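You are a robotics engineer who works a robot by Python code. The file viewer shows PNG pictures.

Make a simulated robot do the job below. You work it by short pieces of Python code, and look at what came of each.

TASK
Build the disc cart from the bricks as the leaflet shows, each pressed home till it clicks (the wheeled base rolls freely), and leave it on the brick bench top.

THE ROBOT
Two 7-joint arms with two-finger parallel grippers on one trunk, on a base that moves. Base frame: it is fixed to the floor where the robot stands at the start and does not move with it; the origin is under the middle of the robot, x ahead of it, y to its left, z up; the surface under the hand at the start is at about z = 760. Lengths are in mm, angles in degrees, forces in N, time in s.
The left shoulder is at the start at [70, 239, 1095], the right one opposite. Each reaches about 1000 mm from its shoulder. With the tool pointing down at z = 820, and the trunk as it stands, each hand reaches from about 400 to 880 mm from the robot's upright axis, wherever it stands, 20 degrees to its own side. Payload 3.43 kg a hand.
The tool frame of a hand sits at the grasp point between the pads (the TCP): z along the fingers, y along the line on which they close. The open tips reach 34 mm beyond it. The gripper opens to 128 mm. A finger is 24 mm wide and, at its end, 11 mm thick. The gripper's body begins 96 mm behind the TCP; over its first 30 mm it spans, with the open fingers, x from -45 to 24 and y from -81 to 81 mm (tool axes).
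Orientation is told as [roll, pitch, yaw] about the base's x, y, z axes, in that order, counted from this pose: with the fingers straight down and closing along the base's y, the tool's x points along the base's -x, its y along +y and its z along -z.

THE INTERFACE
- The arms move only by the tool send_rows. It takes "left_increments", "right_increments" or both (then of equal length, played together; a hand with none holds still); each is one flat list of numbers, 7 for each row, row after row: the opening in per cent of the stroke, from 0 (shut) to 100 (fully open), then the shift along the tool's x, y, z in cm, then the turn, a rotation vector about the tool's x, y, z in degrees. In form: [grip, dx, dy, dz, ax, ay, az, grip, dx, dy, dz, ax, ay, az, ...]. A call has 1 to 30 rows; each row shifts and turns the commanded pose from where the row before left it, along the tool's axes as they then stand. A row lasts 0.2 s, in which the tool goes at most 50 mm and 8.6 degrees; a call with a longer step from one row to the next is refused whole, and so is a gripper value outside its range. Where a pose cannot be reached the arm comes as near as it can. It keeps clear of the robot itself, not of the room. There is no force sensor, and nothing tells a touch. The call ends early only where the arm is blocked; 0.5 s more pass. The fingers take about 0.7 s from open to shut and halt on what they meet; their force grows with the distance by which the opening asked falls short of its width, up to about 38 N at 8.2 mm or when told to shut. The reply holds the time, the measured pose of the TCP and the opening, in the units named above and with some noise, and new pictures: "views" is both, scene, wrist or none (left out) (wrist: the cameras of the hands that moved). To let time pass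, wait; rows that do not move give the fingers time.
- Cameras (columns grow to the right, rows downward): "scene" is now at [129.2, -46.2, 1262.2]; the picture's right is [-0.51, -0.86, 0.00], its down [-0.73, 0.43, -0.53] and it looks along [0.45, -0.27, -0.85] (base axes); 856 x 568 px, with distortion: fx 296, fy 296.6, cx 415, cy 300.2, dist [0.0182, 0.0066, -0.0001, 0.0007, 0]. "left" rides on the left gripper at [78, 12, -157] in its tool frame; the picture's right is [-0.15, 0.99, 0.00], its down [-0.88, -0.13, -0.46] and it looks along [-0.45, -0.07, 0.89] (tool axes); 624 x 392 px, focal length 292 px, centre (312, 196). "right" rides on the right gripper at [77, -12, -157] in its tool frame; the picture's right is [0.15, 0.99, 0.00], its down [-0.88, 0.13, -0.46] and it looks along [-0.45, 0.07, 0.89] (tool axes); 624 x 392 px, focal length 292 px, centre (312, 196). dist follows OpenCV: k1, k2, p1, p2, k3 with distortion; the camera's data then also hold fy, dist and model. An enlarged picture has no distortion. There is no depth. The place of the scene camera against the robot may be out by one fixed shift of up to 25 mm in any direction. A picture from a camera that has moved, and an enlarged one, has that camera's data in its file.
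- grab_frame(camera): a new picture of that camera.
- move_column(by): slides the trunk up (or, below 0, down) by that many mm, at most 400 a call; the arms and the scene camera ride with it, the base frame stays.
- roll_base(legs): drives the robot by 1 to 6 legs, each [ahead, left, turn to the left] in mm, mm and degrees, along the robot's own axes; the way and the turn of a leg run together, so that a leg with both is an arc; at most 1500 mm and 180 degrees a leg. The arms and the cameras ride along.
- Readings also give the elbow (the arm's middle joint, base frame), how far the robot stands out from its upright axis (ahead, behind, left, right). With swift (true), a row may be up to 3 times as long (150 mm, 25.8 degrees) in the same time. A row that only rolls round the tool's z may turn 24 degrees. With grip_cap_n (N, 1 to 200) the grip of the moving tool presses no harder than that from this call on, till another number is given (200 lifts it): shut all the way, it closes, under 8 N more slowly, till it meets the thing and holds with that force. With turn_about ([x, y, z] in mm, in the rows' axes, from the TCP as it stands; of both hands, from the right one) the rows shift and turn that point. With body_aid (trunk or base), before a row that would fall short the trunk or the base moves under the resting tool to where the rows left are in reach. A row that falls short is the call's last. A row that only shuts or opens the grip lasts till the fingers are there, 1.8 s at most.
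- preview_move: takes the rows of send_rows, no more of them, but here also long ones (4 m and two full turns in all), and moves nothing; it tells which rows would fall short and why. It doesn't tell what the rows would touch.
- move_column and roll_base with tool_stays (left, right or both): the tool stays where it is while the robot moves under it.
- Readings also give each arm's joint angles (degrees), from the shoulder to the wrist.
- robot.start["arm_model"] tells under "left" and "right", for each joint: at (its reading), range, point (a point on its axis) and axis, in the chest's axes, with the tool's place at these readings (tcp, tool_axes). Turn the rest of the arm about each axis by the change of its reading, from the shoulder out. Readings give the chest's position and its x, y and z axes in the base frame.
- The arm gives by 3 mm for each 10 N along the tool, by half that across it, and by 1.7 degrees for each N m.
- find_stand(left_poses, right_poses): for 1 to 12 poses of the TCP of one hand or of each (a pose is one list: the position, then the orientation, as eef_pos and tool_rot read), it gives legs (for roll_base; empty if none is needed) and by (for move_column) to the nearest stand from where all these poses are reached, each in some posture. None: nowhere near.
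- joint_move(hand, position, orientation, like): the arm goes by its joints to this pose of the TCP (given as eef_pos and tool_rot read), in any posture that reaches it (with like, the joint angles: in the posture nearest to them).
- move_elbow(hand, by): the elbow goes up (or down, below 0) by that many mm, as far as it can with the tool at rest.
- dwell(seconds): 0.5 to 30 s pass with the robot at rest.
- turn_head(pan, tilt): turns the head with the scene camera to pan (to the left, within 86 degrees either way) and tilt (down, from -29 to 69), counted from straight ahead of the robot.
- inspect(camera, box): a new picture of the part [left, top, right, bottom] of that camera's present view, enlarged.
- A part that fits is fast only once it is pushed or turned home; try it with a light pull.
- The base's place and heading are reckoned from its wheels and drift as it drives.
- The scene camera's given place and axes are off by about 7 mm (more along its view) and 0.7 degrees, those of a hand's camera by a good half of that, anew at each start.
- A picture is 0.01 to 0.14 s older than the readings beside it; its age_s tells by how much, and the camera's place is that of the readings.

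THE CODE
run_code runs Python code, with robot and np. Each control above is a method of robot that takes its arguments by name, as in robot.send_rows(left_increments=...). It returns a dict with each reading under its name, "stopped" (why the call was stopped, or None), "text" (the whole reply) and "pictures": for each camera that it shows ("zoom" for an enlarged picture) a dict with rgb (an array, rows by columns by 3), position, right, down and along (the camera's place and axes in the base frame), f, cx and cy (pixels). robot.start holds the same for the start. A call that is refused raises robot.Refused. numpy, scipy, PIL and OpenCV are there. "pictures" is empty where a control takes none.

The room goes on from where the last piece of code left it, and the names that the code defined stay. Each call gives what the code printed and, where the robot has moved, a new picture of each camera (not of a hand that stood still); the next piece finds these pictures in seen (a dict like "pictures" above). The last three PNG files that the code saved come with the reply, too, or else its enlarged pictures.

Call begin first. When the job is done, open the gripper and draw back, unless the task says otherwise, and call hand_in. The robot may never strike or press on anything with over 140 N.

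Request:
begin()

```text
The code runs in /workdir/runs/start0.
time: 0.0
left_eef_pos: [593.6, -27.8, 1017.2]
left_tool_rot: [0.1, 0.1, 0.1]
left_width: 128.1
left_joint angles: [104.0, 11.2, -85.1, 86.7, -76.7, 98.2, -102.9]
left_elbow: [481.2, 289.5, 1200.6]
right_eef_pos: [455.6, -410.3, 1010.7]
right_tool_rot: [0.0, 0.0, -0.1]
right_width: 127.8
right_joint angles: [-20.6, 120.6, 27.0, 120.3, -63.6, 78.7, -139.6]
right_elbow: [178.5, -601.7, 1301.7]
trunk travel left (down, up): [-575.0, 365.0]
robot x, y, heading: [0.9, -1.2, -0.0]
stands out: [640.0, 299.0, 356.0, 691.0]
chest position: [2.6, -1.6, 1094.4]
chest axes: [[1.0, 0.0, -0.0037], [0.0, 1.0, 0.0017], [0.0037, -0.0017, 1.0]]
head pan, tilt: [-30.6, 57.9]
at 0 s; pictures: scene, right, left
```

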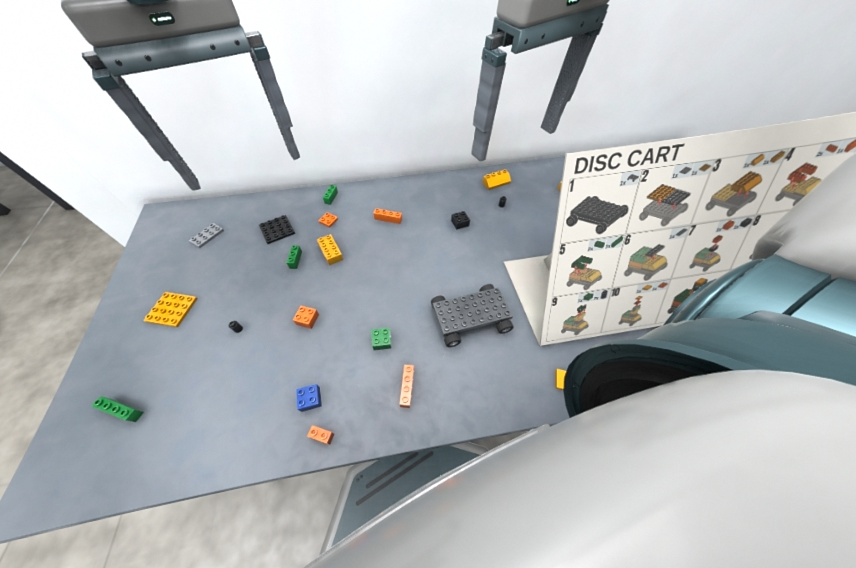

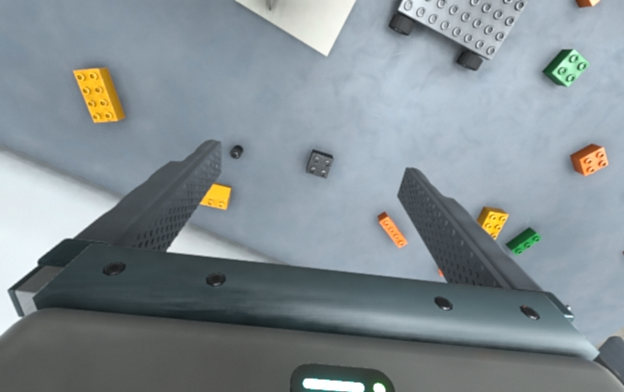

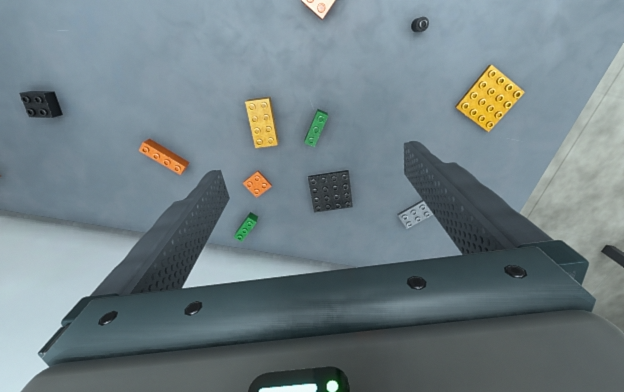

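```python
print(robot.start.keys())
print(robot.start['arm_model'])
for k,v in robot.start['pictures'].items():
    print(k,{a:b for a,b in v.items() if a!='rgb'})
r=robot.inspect(camera='scene',box=[530,100,856,350])
print(r['text'])
```

```text
dict_keys(['stopped', 'text', 'time', 'left_eef_pos', 'left_tool_rot', 'left_width', 'left_joint angles', 'left_elbow', 'right_eef_pos', 'right_tool_rot', 'right_width', 'right_joint angles', 'right_elbow', 'trunk travel left (down, up)', 'robot x, y, heading', 'stands out', 'chest position', 'chest axes', 'head pan, tilt', 'pictures', 'arm_model'])
{'left': {'at': [103.99, 11.16, -85.07, 86.68, -76.74, 98.18, -102.92], 'range': [[-66.0, 170.0], [-23.0, 147.0], [-147.0, 147.0], [2.0, 144.0], [-164.0, 164.0], [-115.0, 115.0], [-172.0, 172.0]], 'point': [[65.9, 165.1, 0.3], [65.9, 241.3, 0.2], [188.2, 266.2, 31.1], [478.8, 292.4, 107.5], [533.2, 196.7, 130.8], [583.7, -24.0, 164.2], [584.0, -24.2, 109.2]], 'axis': [[0.0, -1.0, 0.0017], [-0.2454, 0.0016, 0.9694], [-0.9511, -0.1939, -0.2404], [0.2606, -0.0859, -0.9616], [-0.2205, 0.9644, -0.1459], [0.9746, 0.2237, 0.0056], [-0.0063, 0.0024, 1.0]], 'slides': [False, False, False, False, False, False, False], 'tcp': [585.2, -24.6, -71.8], 'tool_axes': [[-1.0, -0.0001, -0.0063], [-0.0001, 1.0, -0.0024], [0.0063, -0.0024, -1.0]]}, 'right': {'at': [-20.56, 120.61, 27.03, 120.31, -63.61, 78.66, -139.62], 'range': [[-66.0, 170.0], [-23.0, 147.0], [-147.0, 147.0], [2.0, 144.0], [-164.0, 164.0], [-115.0, 115.0], [-172.0, 172.0]], 'point': [[65.9, -161.5, 0.9], [65.9, -237.6, 1.0], [88.7, -348.1, 62.5], [173.5, -598.4, 208.0], [275.1, -550.6, 201.7], [446.6, -405.5, 157.5], [447.0, -405.6, 102.5]], 'axis': [[0.0, -1.0, 0.0017], [-0.9376, 0.0006, 0.3477], [0.177, -0.8598, 0.4789], [-0.1595, 0.4551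, 0.8761], [0.7491, 0.6338, -0.1928], [-0.6469, 0.7625, -0.0066], [0.0071, -0.0025, -1.0]], 'slides': [False, False, False, False, False, False, False], 'tcp': [448.3, -406.1, -78.5], 'tool_axes': [[-1.0, 0.0012, -0.0071], [0.0012, 1.0, -0.0025], [0.0071, -0.0025, -1.0]]}}
scene {'position': array([ 129.2,  -46.2, 1262.2]), 'right': array([-5.093e-01, -8.606e-01,  5.000e-04]), 'down': array([-0.7312,  0.4325, -0.5274]), 'along': array([ 0.4537, -0.269 , -0.8496]), 'f': 296.0, 'cx': 415.0, 'cy': 300.2, 'fy': 296.6, 'dist': array([ 0.0182,  0.0066, -0.0001,  0.0007,  0.    ]), 'model': 'radial', 'age_s': 0.023}
right {'position': array([ 378.9, -421.1, 1167.2]), 'right': array([-1.450e-01,  9.894e-01, -1.000e-04]), 'down': array([0.8806, 0.1291, 0.456 ]), 'along': array([ 0.4511,  0.0661, -0.89  ]), 'f': 292.4, 'cx': 312.0, 'cy': 196.0, 'age_s': 0.048}
left {'position': array([ 516.3,  -16.9, 1175.1]), 'right': array([1.474e-01, 9.890e-01, 9.000e-04]), 'down': array([ 0.882 , -0.1319,  0.4525]), 'along': array([ 0.4476, -0.0659, -0.8918]), 'f': 292.4, 'cx': 312.0, 'cy': 196.0, 'age_s': 0.025}
2.31 times; it has an f, cx and cy of its own
at 0 s; pictures: 002_zoom.png
```

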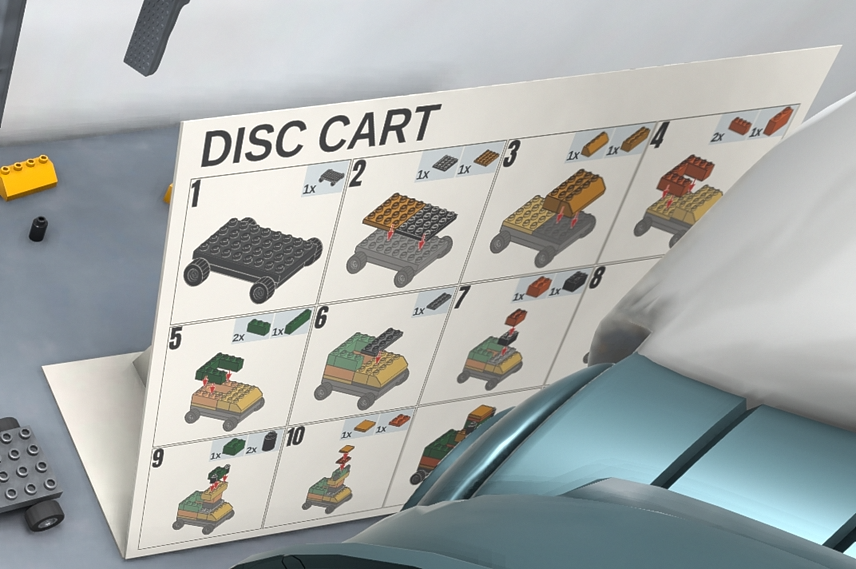

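```python
import cv2, time
from scipy.spatial.transform import Rotation as Rot
from PIL import Image
R0=np.diag([-1.,1,-1])
def RM(rpy): return Rot.from_euler('xyz',rpy,degrees=True).as_matrix()@R0
def RPY(R): return Rot.from_matrix(R@R0.T).as_euler('xyz',degrees=True)
def ray(p,u,v):
    x=(u-p['cx'])/p['f']; y=(v-p['cy'])/p.get('fy',p['f'])
    if 'dist' in p and p['dist'] is not None:
        K=np.array([[p['f'],0,p['cx']],[0,p.get('fy',p['f']),p['cy']],[0,0,1]])
        x,y=cv2.undistortPoints(np.array([[[u,v]]],float),K,np.array(p['dist']))[0,0]
    d=x*p['right']+y*p['down']+p['along']
    return d/np.linalg.norm(d)
def hit(p,u,v,z):
    d=ray(p,u,v); t=(z-p['position'][2])/d[2]
    return p['position']+t*d
def proj(p,P):
    P=np.asarray(P,float); q=P-p['position']
    x=q@p['right']/(q@p['along']); y=q@p['down']/(q@p['along'])
    if 'dist' in p and p['dist'] is not None:
        k1,k2,p1,p2,k3=p['dist']; r2=x*x+y*y; s=1+k1*r2+k2*r2*r2+k3*r2**3
        x,y=x*s+2*p1*x*y+p2*(r2+2*x*x), y*s+p1*(r2+2*y*y)+2*p2*x*y
    return np.stack([p['cx']+p['f']*x,p['cy']+p.get('fy',p['f'])*y],-1)
def tri(obs):
    A=np.zeros((3,3));b=np.zeros(3)
    for p,u,v in obs:
        d=ray(p,u,v);M=np.eye(3)-np.outer(d,d);A+=M;b+=M@p['position']
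    X=np.linalg.solve(A,b)
    return X,[np.round(proj(p,X)-[u,v],1) for p,u,v in obs]
np.set_printoptions(precision=2,suppress=True,linewidth=160)
S=robot.start['pictures']
for n,(u,v) in dict(leafBL=(541,345),leaffoot=(504,262),base=(472,310),tblFL=(0,540),tblBL=(145,204),tblfront=(400,455),tblback=(560,155),yplate=(170,309),blk=(277,229),green=(117,408),blue=(308,397),ybr=(560,378)).items():
    print(n,hit(S['scene'],u,v,760))
print(tri([(S['scene'],460,217),(S['right'],320,163),(S['left'],38,103)]))
print(tri([(S['scene'],170,308),(S['left'],491,97)]))
print(tri([(S['scene'],277,228),(S['left'],331,190)]))
```

```text
leafBL [ 198.41 -353.63  760.  ]
leaffoot [ 382.91 -420.51  760.  ]
base [ 321.29 -289.66  760.  ]
tblFL [358.16 429.56 760.  ]
tblBL [969.19 221.14 760.  ]
tblfront [173.82 -46.6  760.  ]
tblback [ 603.67 -803.17  760.  ]
yplate [621.4  212.94 760.  ]
blk [729.16 -27.37 760.  ]
green [465.64 306.93 760.  ]
blue [325.64  43.09 760.  ]
ybr [ 137.07 -338.76  760.  ]
(array([ 524.78, -391.33,  778.93]), [array([-3.6,  3.3]), array([-2.1,  1.3]), array([-8.9, -0.7])])
(array([607.29, 204.69, 777.24]), [array([-0.6,  0.1]), array([-0.8, -0. ])])
(array([710.15, -22.71, 778.07]), [array([-2.7,  1.2]), array([-4.1,  0.8])])
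at 0 s; pictures: none, as the robot has not moved
```

```python
def sv(p,name):
    Image.fromarray(np.asarray(p['rgb'] if isinstance(p,dict) else p).astype(np.uint8)).save(name)
r=robot.turn_head(pan=-70,tilt=45); sv(r['pictures']['scene'],'a.png')
r=robot.turn_head(pan=40,tilt=50); sv(r['pictures']['scene'],'b.png')
r=robot.turn_head(pan=-20,tilt=55); sv(r['pictures']['scene'],'c.png'); print(r['text'])
```

```text
time: 5.4
left_eef_pos: [593.6, -28.1, 1017.2]
left_tool_rot: [0.1, 0.1, 0.1]
left_width: 128.1
left_joint angles: [104.0, 11.1, -85.1, 86.6, -76.7, 98.2, -102.9]
left_elbow: [481.2, 289.5, 1200.6]
right_eef_pos: [455.9, -410.8, 1010.4]
right_tool_rot: [0.1, 0.1, -0.1]
right_width: 127.8
right_joint angles: [-20.6, 120.6, 27.0, 120.2, -63.6, 78.7, -139.8]
right_elbow: [178.6, -601.0, 1301.8]
trunk travel left (down, up): [-575.0, 365.0]
robot x, y, heading: [0.9, -1.2, -0.0]
stands out: [640.0, 299.0, 355.0, 691.0]
chest position: [2.6, -1.6, 1094.4]
chest axes: [[1.0, 0.0, -0.0037], [0.0, 1.0, 0.0017], [0.0037, -0.0017, 1.0]]
head pan, tilt: [-20.1, 54.9]
at 5 s; pictures: scene, a.png, b.png, c.png
```

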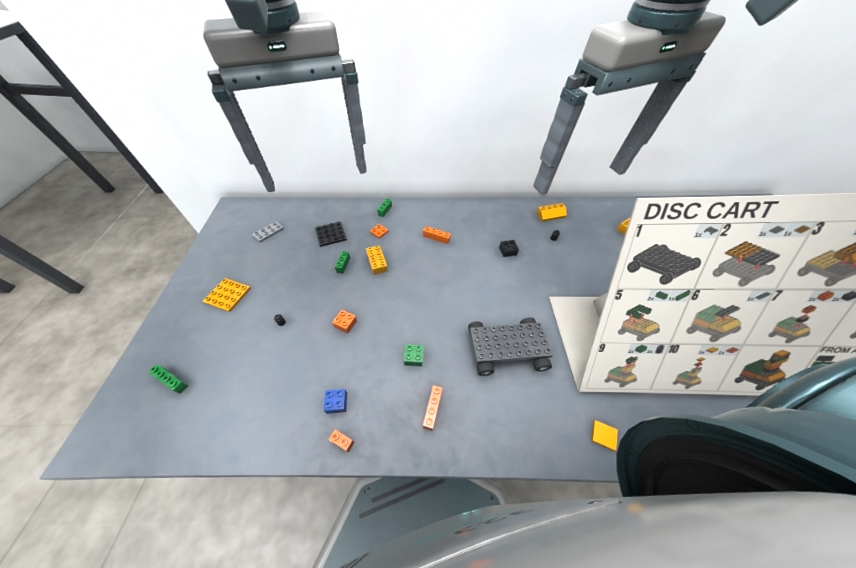

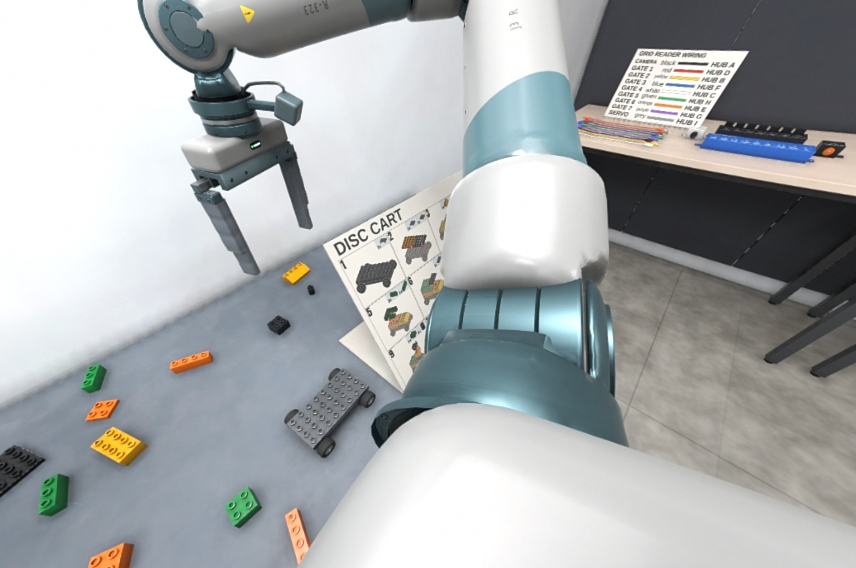

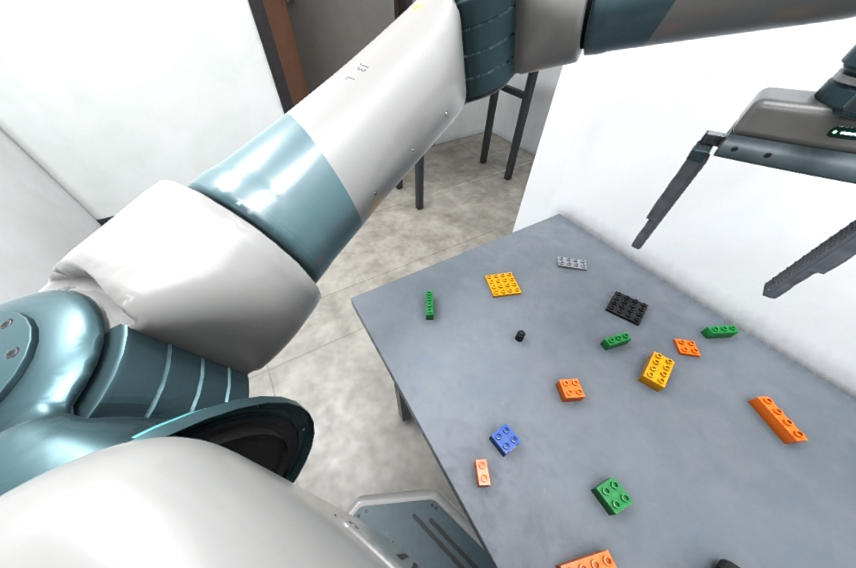

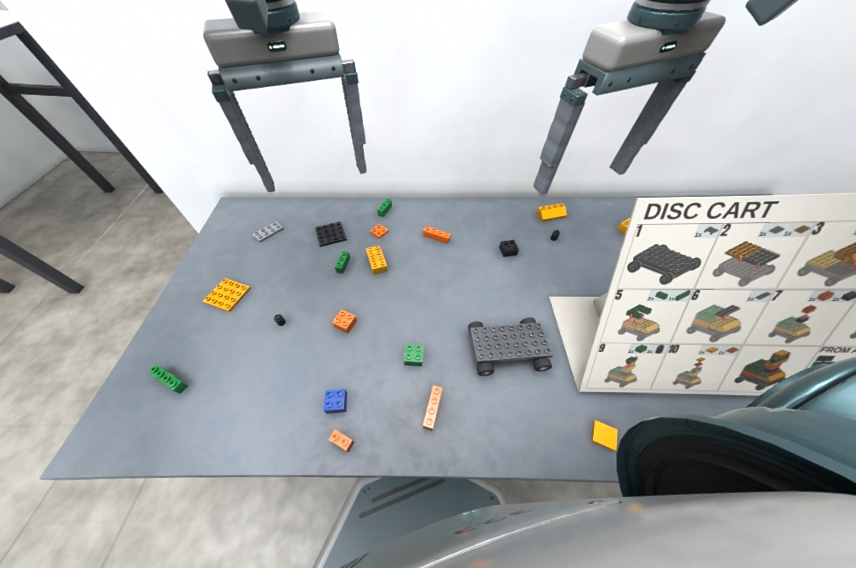

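```python
r=robot.move_column(by=200); print(r['text'])
r=robot.roll_base(legs=[[-280,100,0],[0,0,-20]]); print(r['text'])
r=robot.turn_head(pan=-35,tilt=45)
```

```text
time: 8.3
left_eef_pos: [592.0, -27.0, 1217.6]
left_tool_rot: [0.1, 0.1, 0.1]
left_width: 128.1
left_joint angles: [104.0, 11.2, -85.1, 86.8, -76.7, 98.2, -102.8]
left_elbow: [484.6, 290.6, 1401.6]
right_eef_pos: [456.7, -409.7, 1210.1]
right_tool_rot: [0.1, 0.1, -0.1]
right_width: 127.8
right_joint angles: [-20.6, 120.6, 27.1, 120.4, -63.6, 78.7, -139.6]
right_elbow: [176.9, -603.1, 1497.5]
trunk travel left (down, up): [-775.0, 165.0]
robot x, y, heading: [0.9, -1.2, -0.0]
stands out: [640.0, 299.0, 356.0, 691.0]
chest position: [3.8, -2.2, 1292.9]
chest axes: [[1.0, 0.0, -0.0035], [0.0, 1.0, 0.0015], [0.0035, -0.0015, 1.0]]
head pan, tilt: [-20.1, 54.9]
time: 11.9
left_eef_pos: [274.1, -123.1, 1218.0]
left_tool_rot: [0.1, 0.1, -19.7]
left_width: 128.1
left_joint angles: [104.1, 11.1, -85.1, 86.7, -76.6, 98.3, -102.9]
left_elbow: [278.0, 213.8, 1399.6]
right_eef_pos: [17.8, -436.6, 1211.0]
right_tool_rot: [0.0, 0.1, -19.6]
right_width: 127.8
right_joint angles: [-20.5, 120.6, 27.1, 120.3, -63.5, 78.8, -139.6]
right_elbow: [-311.4, -518.4, 1500.2]
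trunk travel left (down, up): [-774.0, 166.0]
robot x, y, heading: [-274.4, 105.7, -19.4]
stands out: [640.0, 299.0, 355.0, 692.0]
chest position: [-271.1, 99.4, 1294.0]
chest axes: [[0.9418, -0.3361, -0.0036], [0.3361, 0.9418, 0.0021], [0.0027, -0.0032, 1.0]]
head pan, tilt: [-20.1, 54.9]
at 13 s; pictures: scene, right, left
```

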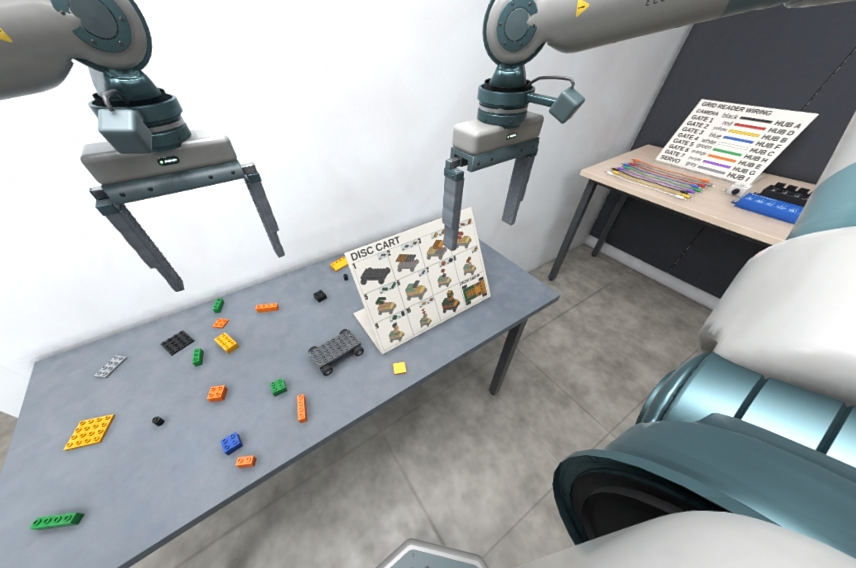

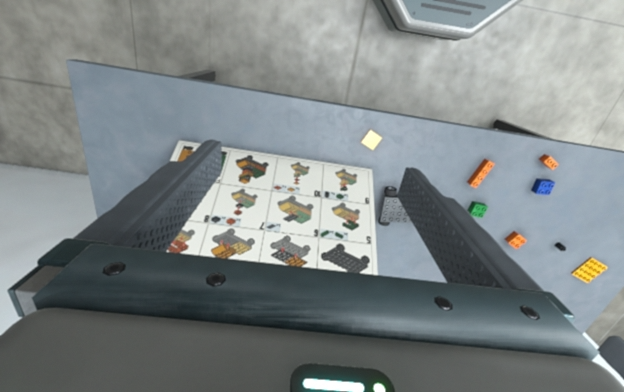

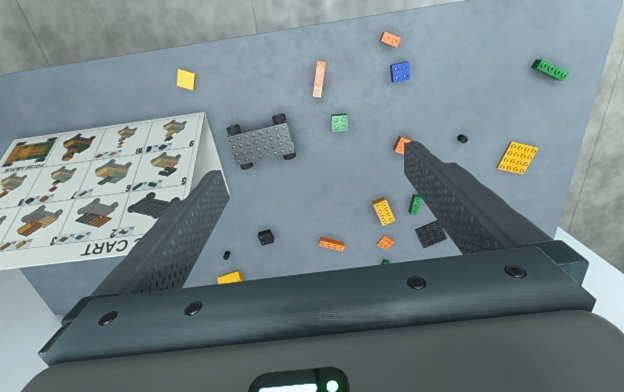

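```python
p=seen['scene']
c,s=np.cos(np.radians(20)),np.sin(np.radians(20))
def uv(P): return np.array([P[0]*c-P[1]*s,P[0]*s+P[1]*c,P[2]])
for n,(u,v) in dict(desk1=(580,172),desk2=(780,243),tblFR=(559,296),leafBL=(383,353),leafBR=(490,296)).items():
    print(n,uv(hit(p,u,v,765)))
r=robot.roll_base(legs=[[0,-330,0]]); print(r['text'])
r=robot.turn_head(pan=-12,tilt=45)
```

```text
desk1 [  755.25 -1860.86   765.  ]
desk2 [ -132.62 -1855.25   765.  ]
tblFR [ 169.2  -883.36  765.  ]
leafBL [ 309.59 -264.34  765.  ]
leafBR [ 303.69 -688.38  765.  ]
time: 15.6
left_eef_pos: [164.5, -431.6, 1219.4]
left_tool_rot: [0.0, 0.1, -19.5]
left_width: 128.1
left_joint angles: [104.0, 11.3, -85.1, 86.8, -76.6, 98.3, -102.9]
left_elbow: [165.8, -96.5, 1400.2]
right_eef_pos: [-90.2, -745.2, 1213.1]
right_tool_rot: [-0.1, 0.1, -19.5]
right_width: 127.8
right_joint angles: [-20.5, 120.8, 27.2, 120.4, -63.4, 78.7, -139.5]
right_elbow: [-417.9, -833.7, 1500.4]
trunk travel left (down, up): [-774.0, 166.0]
robot x, y, heading: [-386.1, -211.7, -19.3]
stands out: [641.0, 299.0, 360.0, 688.0]
chest position: [-381.4, -211.5, 1293.7]
chest axes: [[0.943, -0.3327, -0.0037], [0.3327, 0.943, -0.0003], [0.0036, -0.0009, 1.0]]
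head pan, tilt: [-35.0, 45.0]
at 17 s; pictures: scene, right, left
```

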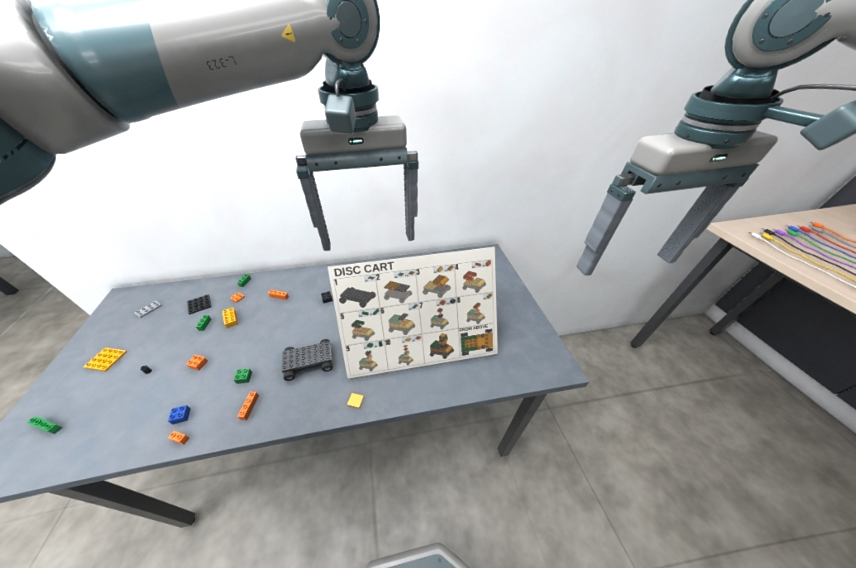

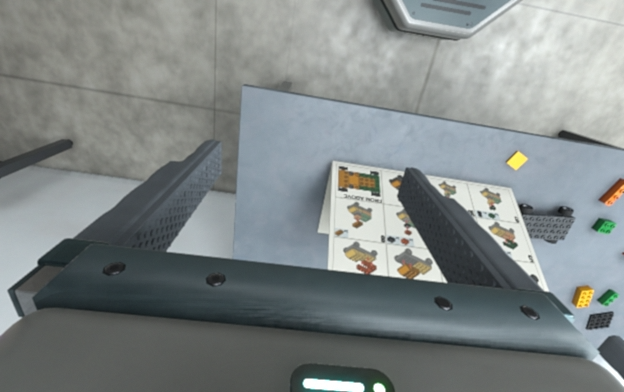

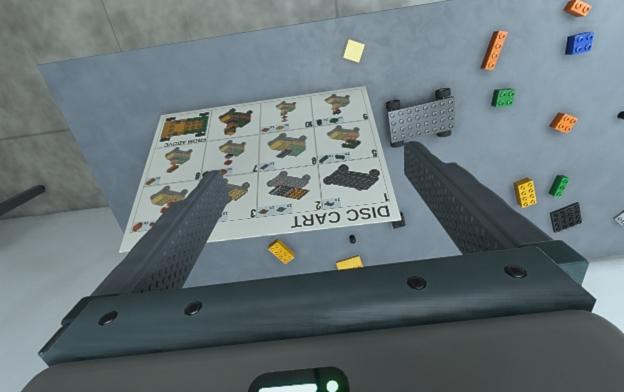

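```python
X,e=tri([(seen['scene'],327,262),(seen['left'],403,219)]);print(uv(X),e)
X,e=tri([(seen['scene'],495,246),(seen['left'],119,252)]);print(uv(X),e)
X,e=tri([(seen['scene'],348,378),(seen['left'],365,87)]);print(uv(X),e)
r=robot.roll_base(legs=[[230,-110,0]]); print(r['text'])
r=robot.turn_head(pan=0,tilt=50)
```

```text
[ 419.37 -262.16 1077.01] [array([-1.7, -0.3]), array([-3.2, -0.4])]
[ 468.5  -684.96 1015.09] [array([-3. ,  3.4]), array([-7.2,  5. ])]
[ 307.56 -253.21  772.95] [array([-2. ,  0.1]), array([-2.8,  0.2])]
time: 19.6
left_eef_pos: [343.3, -616.0, 1217.9]
left_tool_rot: [0.1, 0.1, -19.4]
left_width: 128.1
left_joint angles: [104.1, 11.3, -85.1, 86.8, -76.6, 98.3, -102.9]
left_elbow: [344.2, -278.5, 1400.1]
right_eef_pos: [87.7, -931.1, 1212.2]
right_tool_rot: [0.2, 0.0, -19.4]
right_width: 127.8
right_joint angles: [-20.5, 120.7, 27.1, 120.4, -63.4, 78.8, -139.5]
right_elbow: [-237.7, -1020.4, 1500.4]
trunk travel left (down, up): [-774.0, 166.0]
robot x, y, heading: [-208.2, -394.6, -19.1]
stands out: [639.0, 299.0, 357.0, 690.0]
chest position: [-204.1, -397.9, 1293.1]
chest axes: [[0.9435, -0.3313, -0.0032], [0.3313, 0.9435, 0.0014], [0.0025, -0.0024, 1.0]]
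head pan, tilt: [-12.1, 45.0]
at 21 s; pictures: scene, right, left
```

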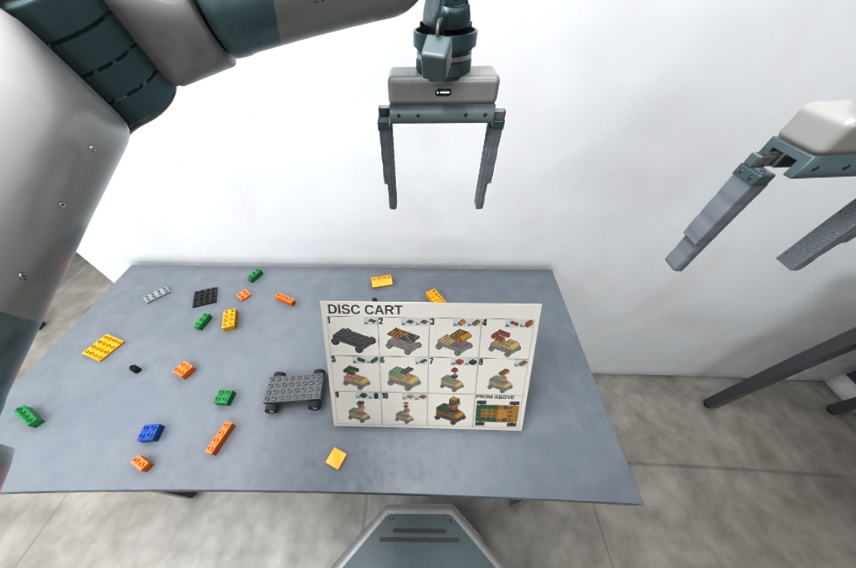

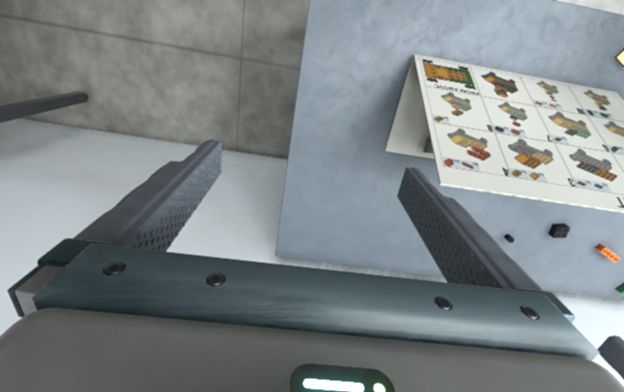

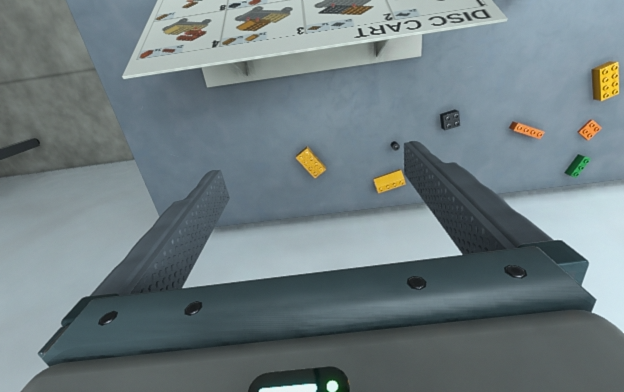

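```python
for i,b in enumerate([[322,305,436,395],[420,305,544,395],[325,360,535,440]]):
    r=robot.inspect(camera='scene',box=b); sv(r['pictures']['zoom'],f'z{i}.png'); print(r['text'])
```

```text
6.34 times; it has an f, cx and cy of its own
6.34 times; it has an f, cx and cy of its own
4.09 times; it has an f, cx and cy of its own
at 21 s; pictures: z0.png, z1.png, z2.png
```

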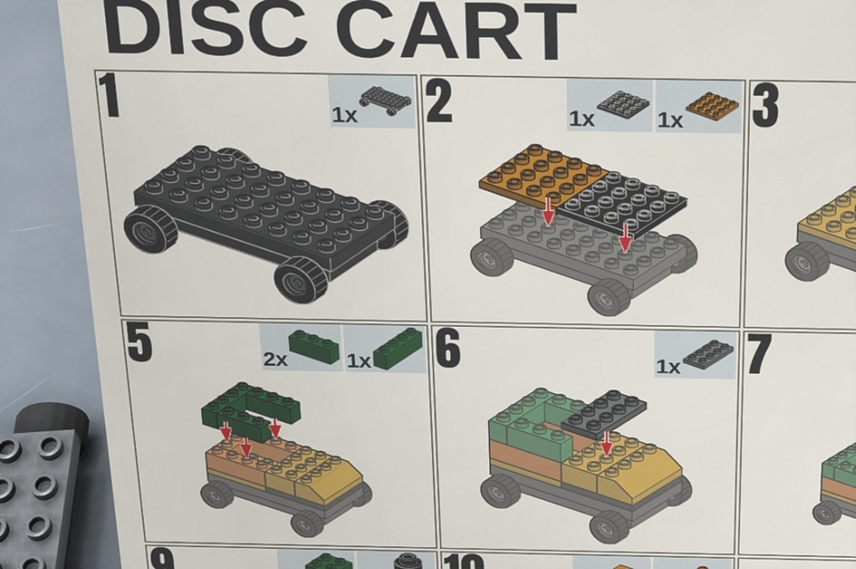

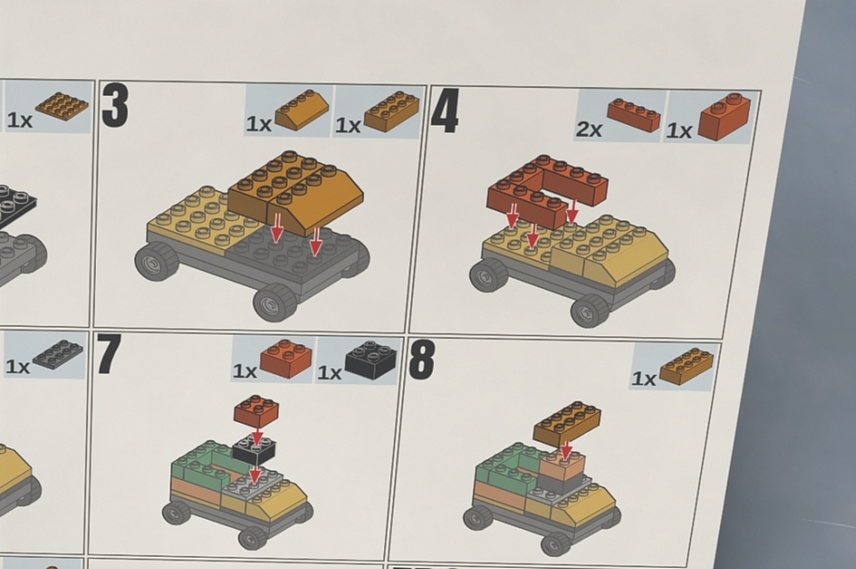

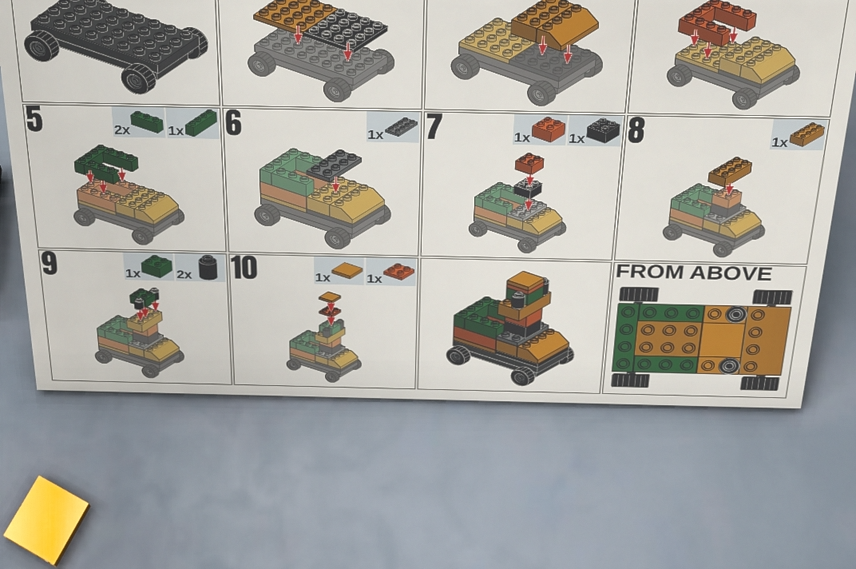

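```python
r=robot.move_column(by=-280,tool_stays='both'); print(r['text'])
r=robot.turn_head(pan=0,tilt=42)
```

```text
time: 25.4
left_eef_pos: [343.4, -616.9, 1218.8]
left_tool_rot: [0.1, 0.2, -19.5]
left_width: 128.1
left_joint angles: [131.2, -1.0, -92.2, 46.0, -56.3, 115.3, -126.0]
left_elbow: [228.8, -340.3, 1296.2]
right_eef_pos: [87.2, -930.2, 1211.7]
right_tool_rot: [0.2, 0.1, -19.4]
right_width: 127.8
right_joint angles: [-11.1, 136.2, 37.8, 87.3, -43.3, 107.1, -154.5]
right_elbow: [-231.2, -937.6, 1328.6]
trunk travel left (down, up): [-494.0, 446.0]
robot x, y, heading: [-208.2, -394.6, -19.1]
stands out: [650.0, 299.0, 299.0, 610.0]
chest position: [-205.2, -396.6, 1016.4]
chest axes: [[0.9435, -0.3313, -0.0034], [0.3313, 0.9435, 0.0017], [0.0027, -0.0028, 1.0]]
head pan, tilt: [-0.1, 50.0]
at 26 s; pictures: scene
```

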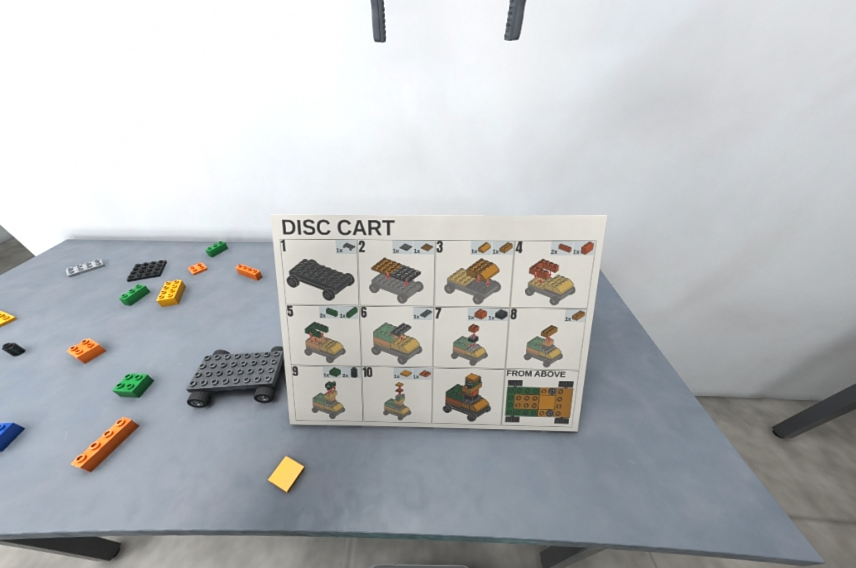

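```python
for i,b in enumerate([[288,362,436,428],[430,364,580,430],[432,303,590,370]]):
    r=robot.inspect(camera='scene',box=b); z=r['pictures']['zoom']['rgb']; print(z.shape)
    sv(cv2.resize(z,None,fx=1.7,fy=1.7,interpolation=cv2.INTER_CUBIC),f'z{i}.png'); print(r['text'])
```

```text
(569, 856, 3)
5.80 times; it has an f, cx and cy of its own
(569, 856, 3)
5.76 times; it has an f, cx and cy of its own
(569, 856, 3)
5.47 times; it has an f, cx and cy of its own
at 26 s; pictures: z0.png, z1.png, z2.png
```

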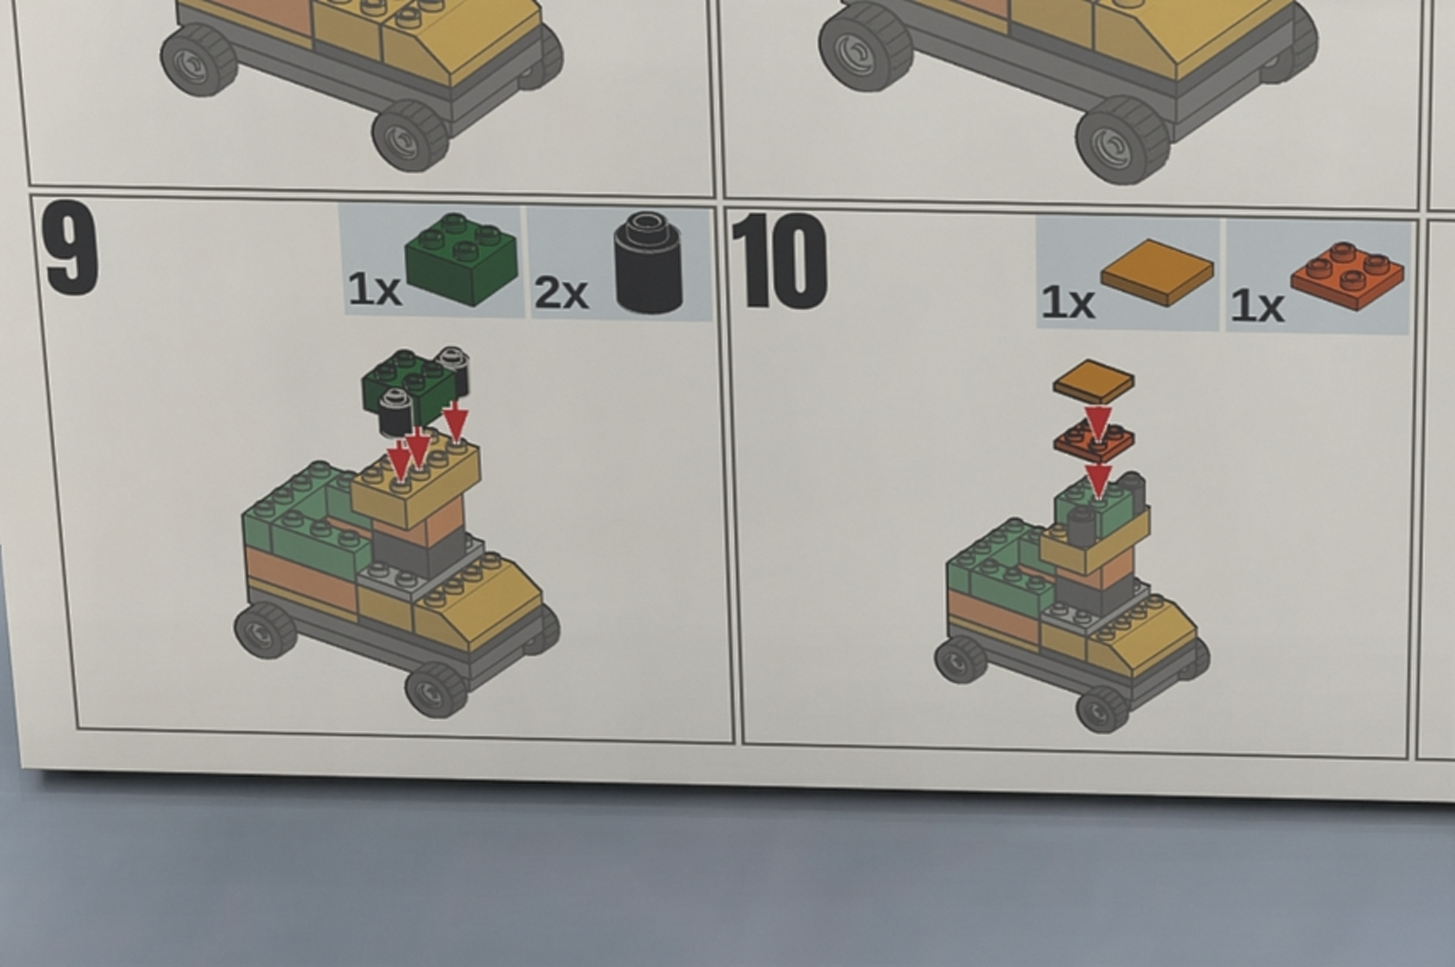

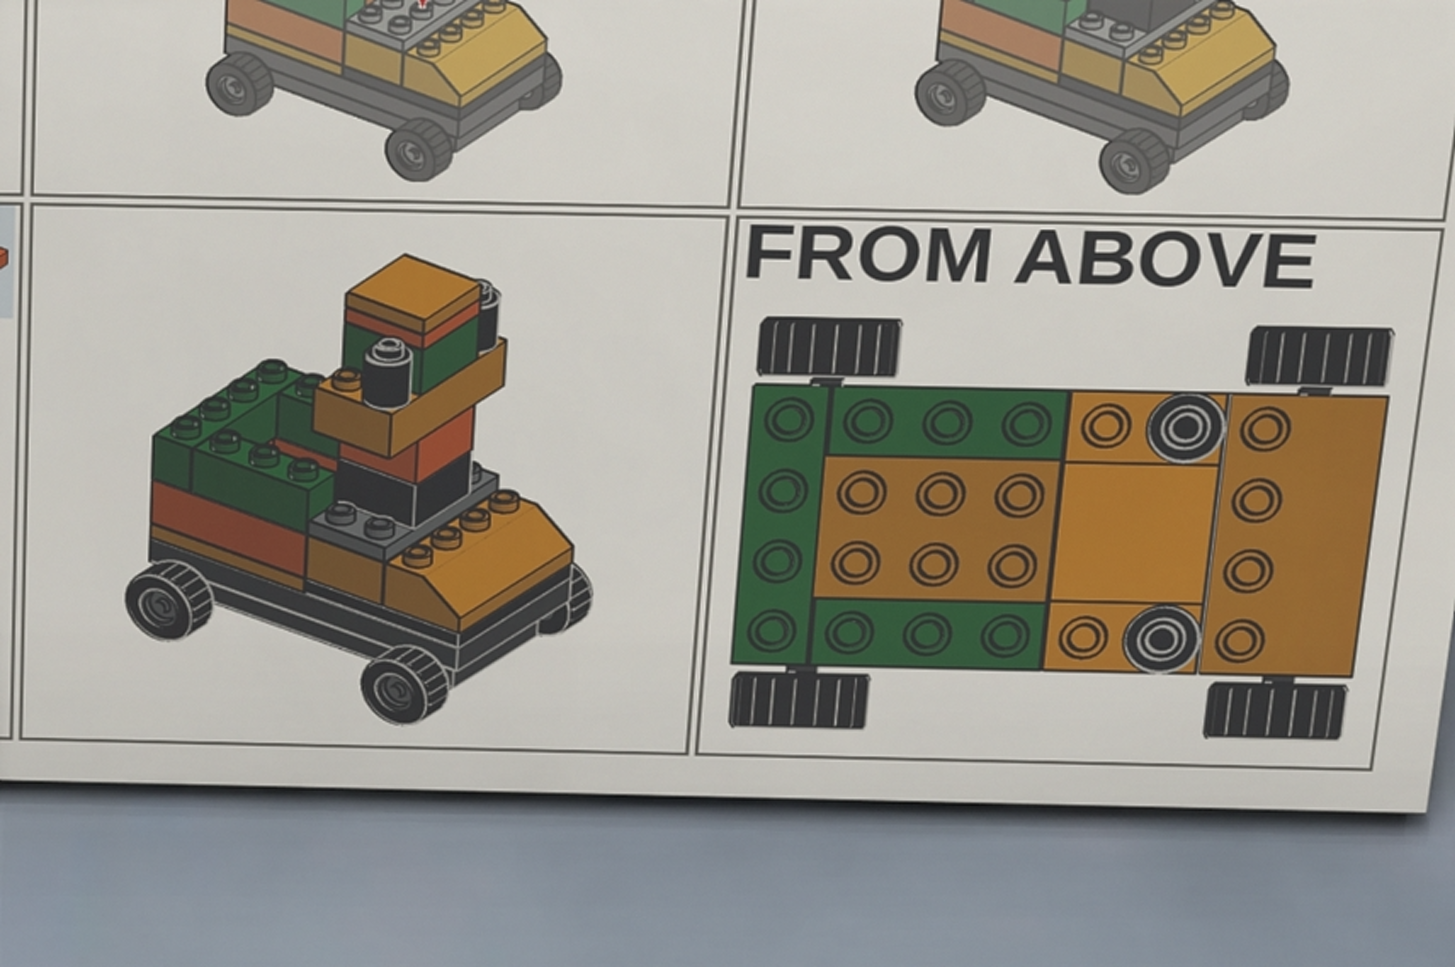

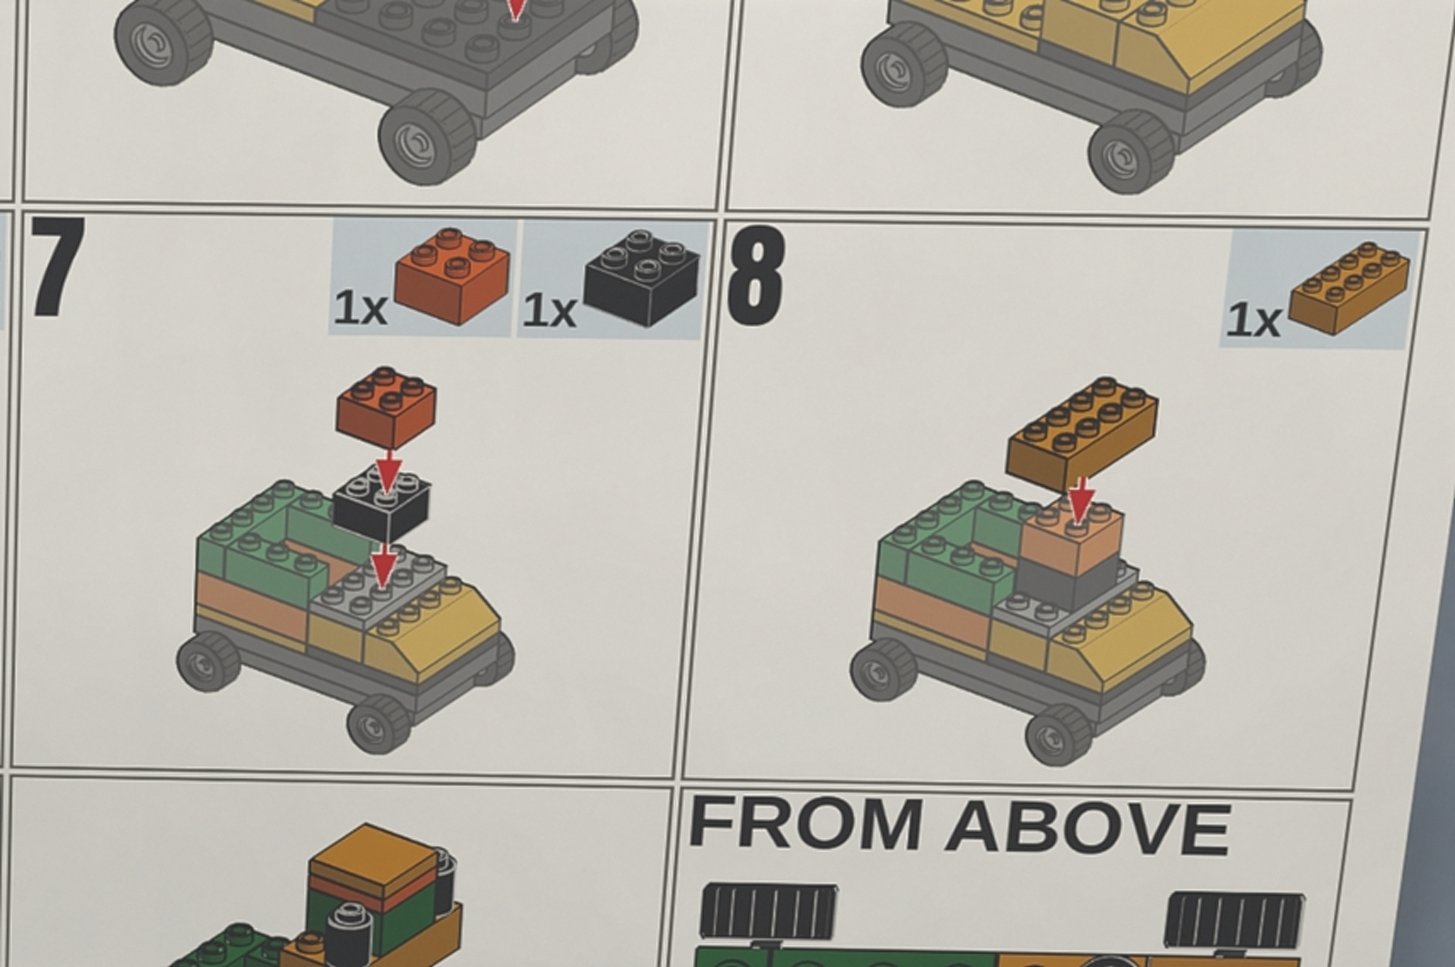

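```python
for i,b in enumerate([[278,236,436,308],[432,236,598,308],[283,302,436,368]]):
    r=robot.inspect(camera='scene',box=b); z=r['pictures']['zoom']['rgb']; print(z.shape)
    z=z[70:500]
    sv(cv2.resize(z,None,fx=1.7,fy=1.7,interpolation=cv2.INTER_CUBIC),f'z{i}.png'); print(r['text'])
```

```text
(569, 856, 3)
5.43 times; it has an f, cx and cy of its own
(569, 856, 3)
5.21 times; it has an f, cx and cy of its own
(569, 856, 3)
5.61 times; it has an f, cx and cy of its own
at 26 s; pictures: z0.png, z1.png, z2.png
```

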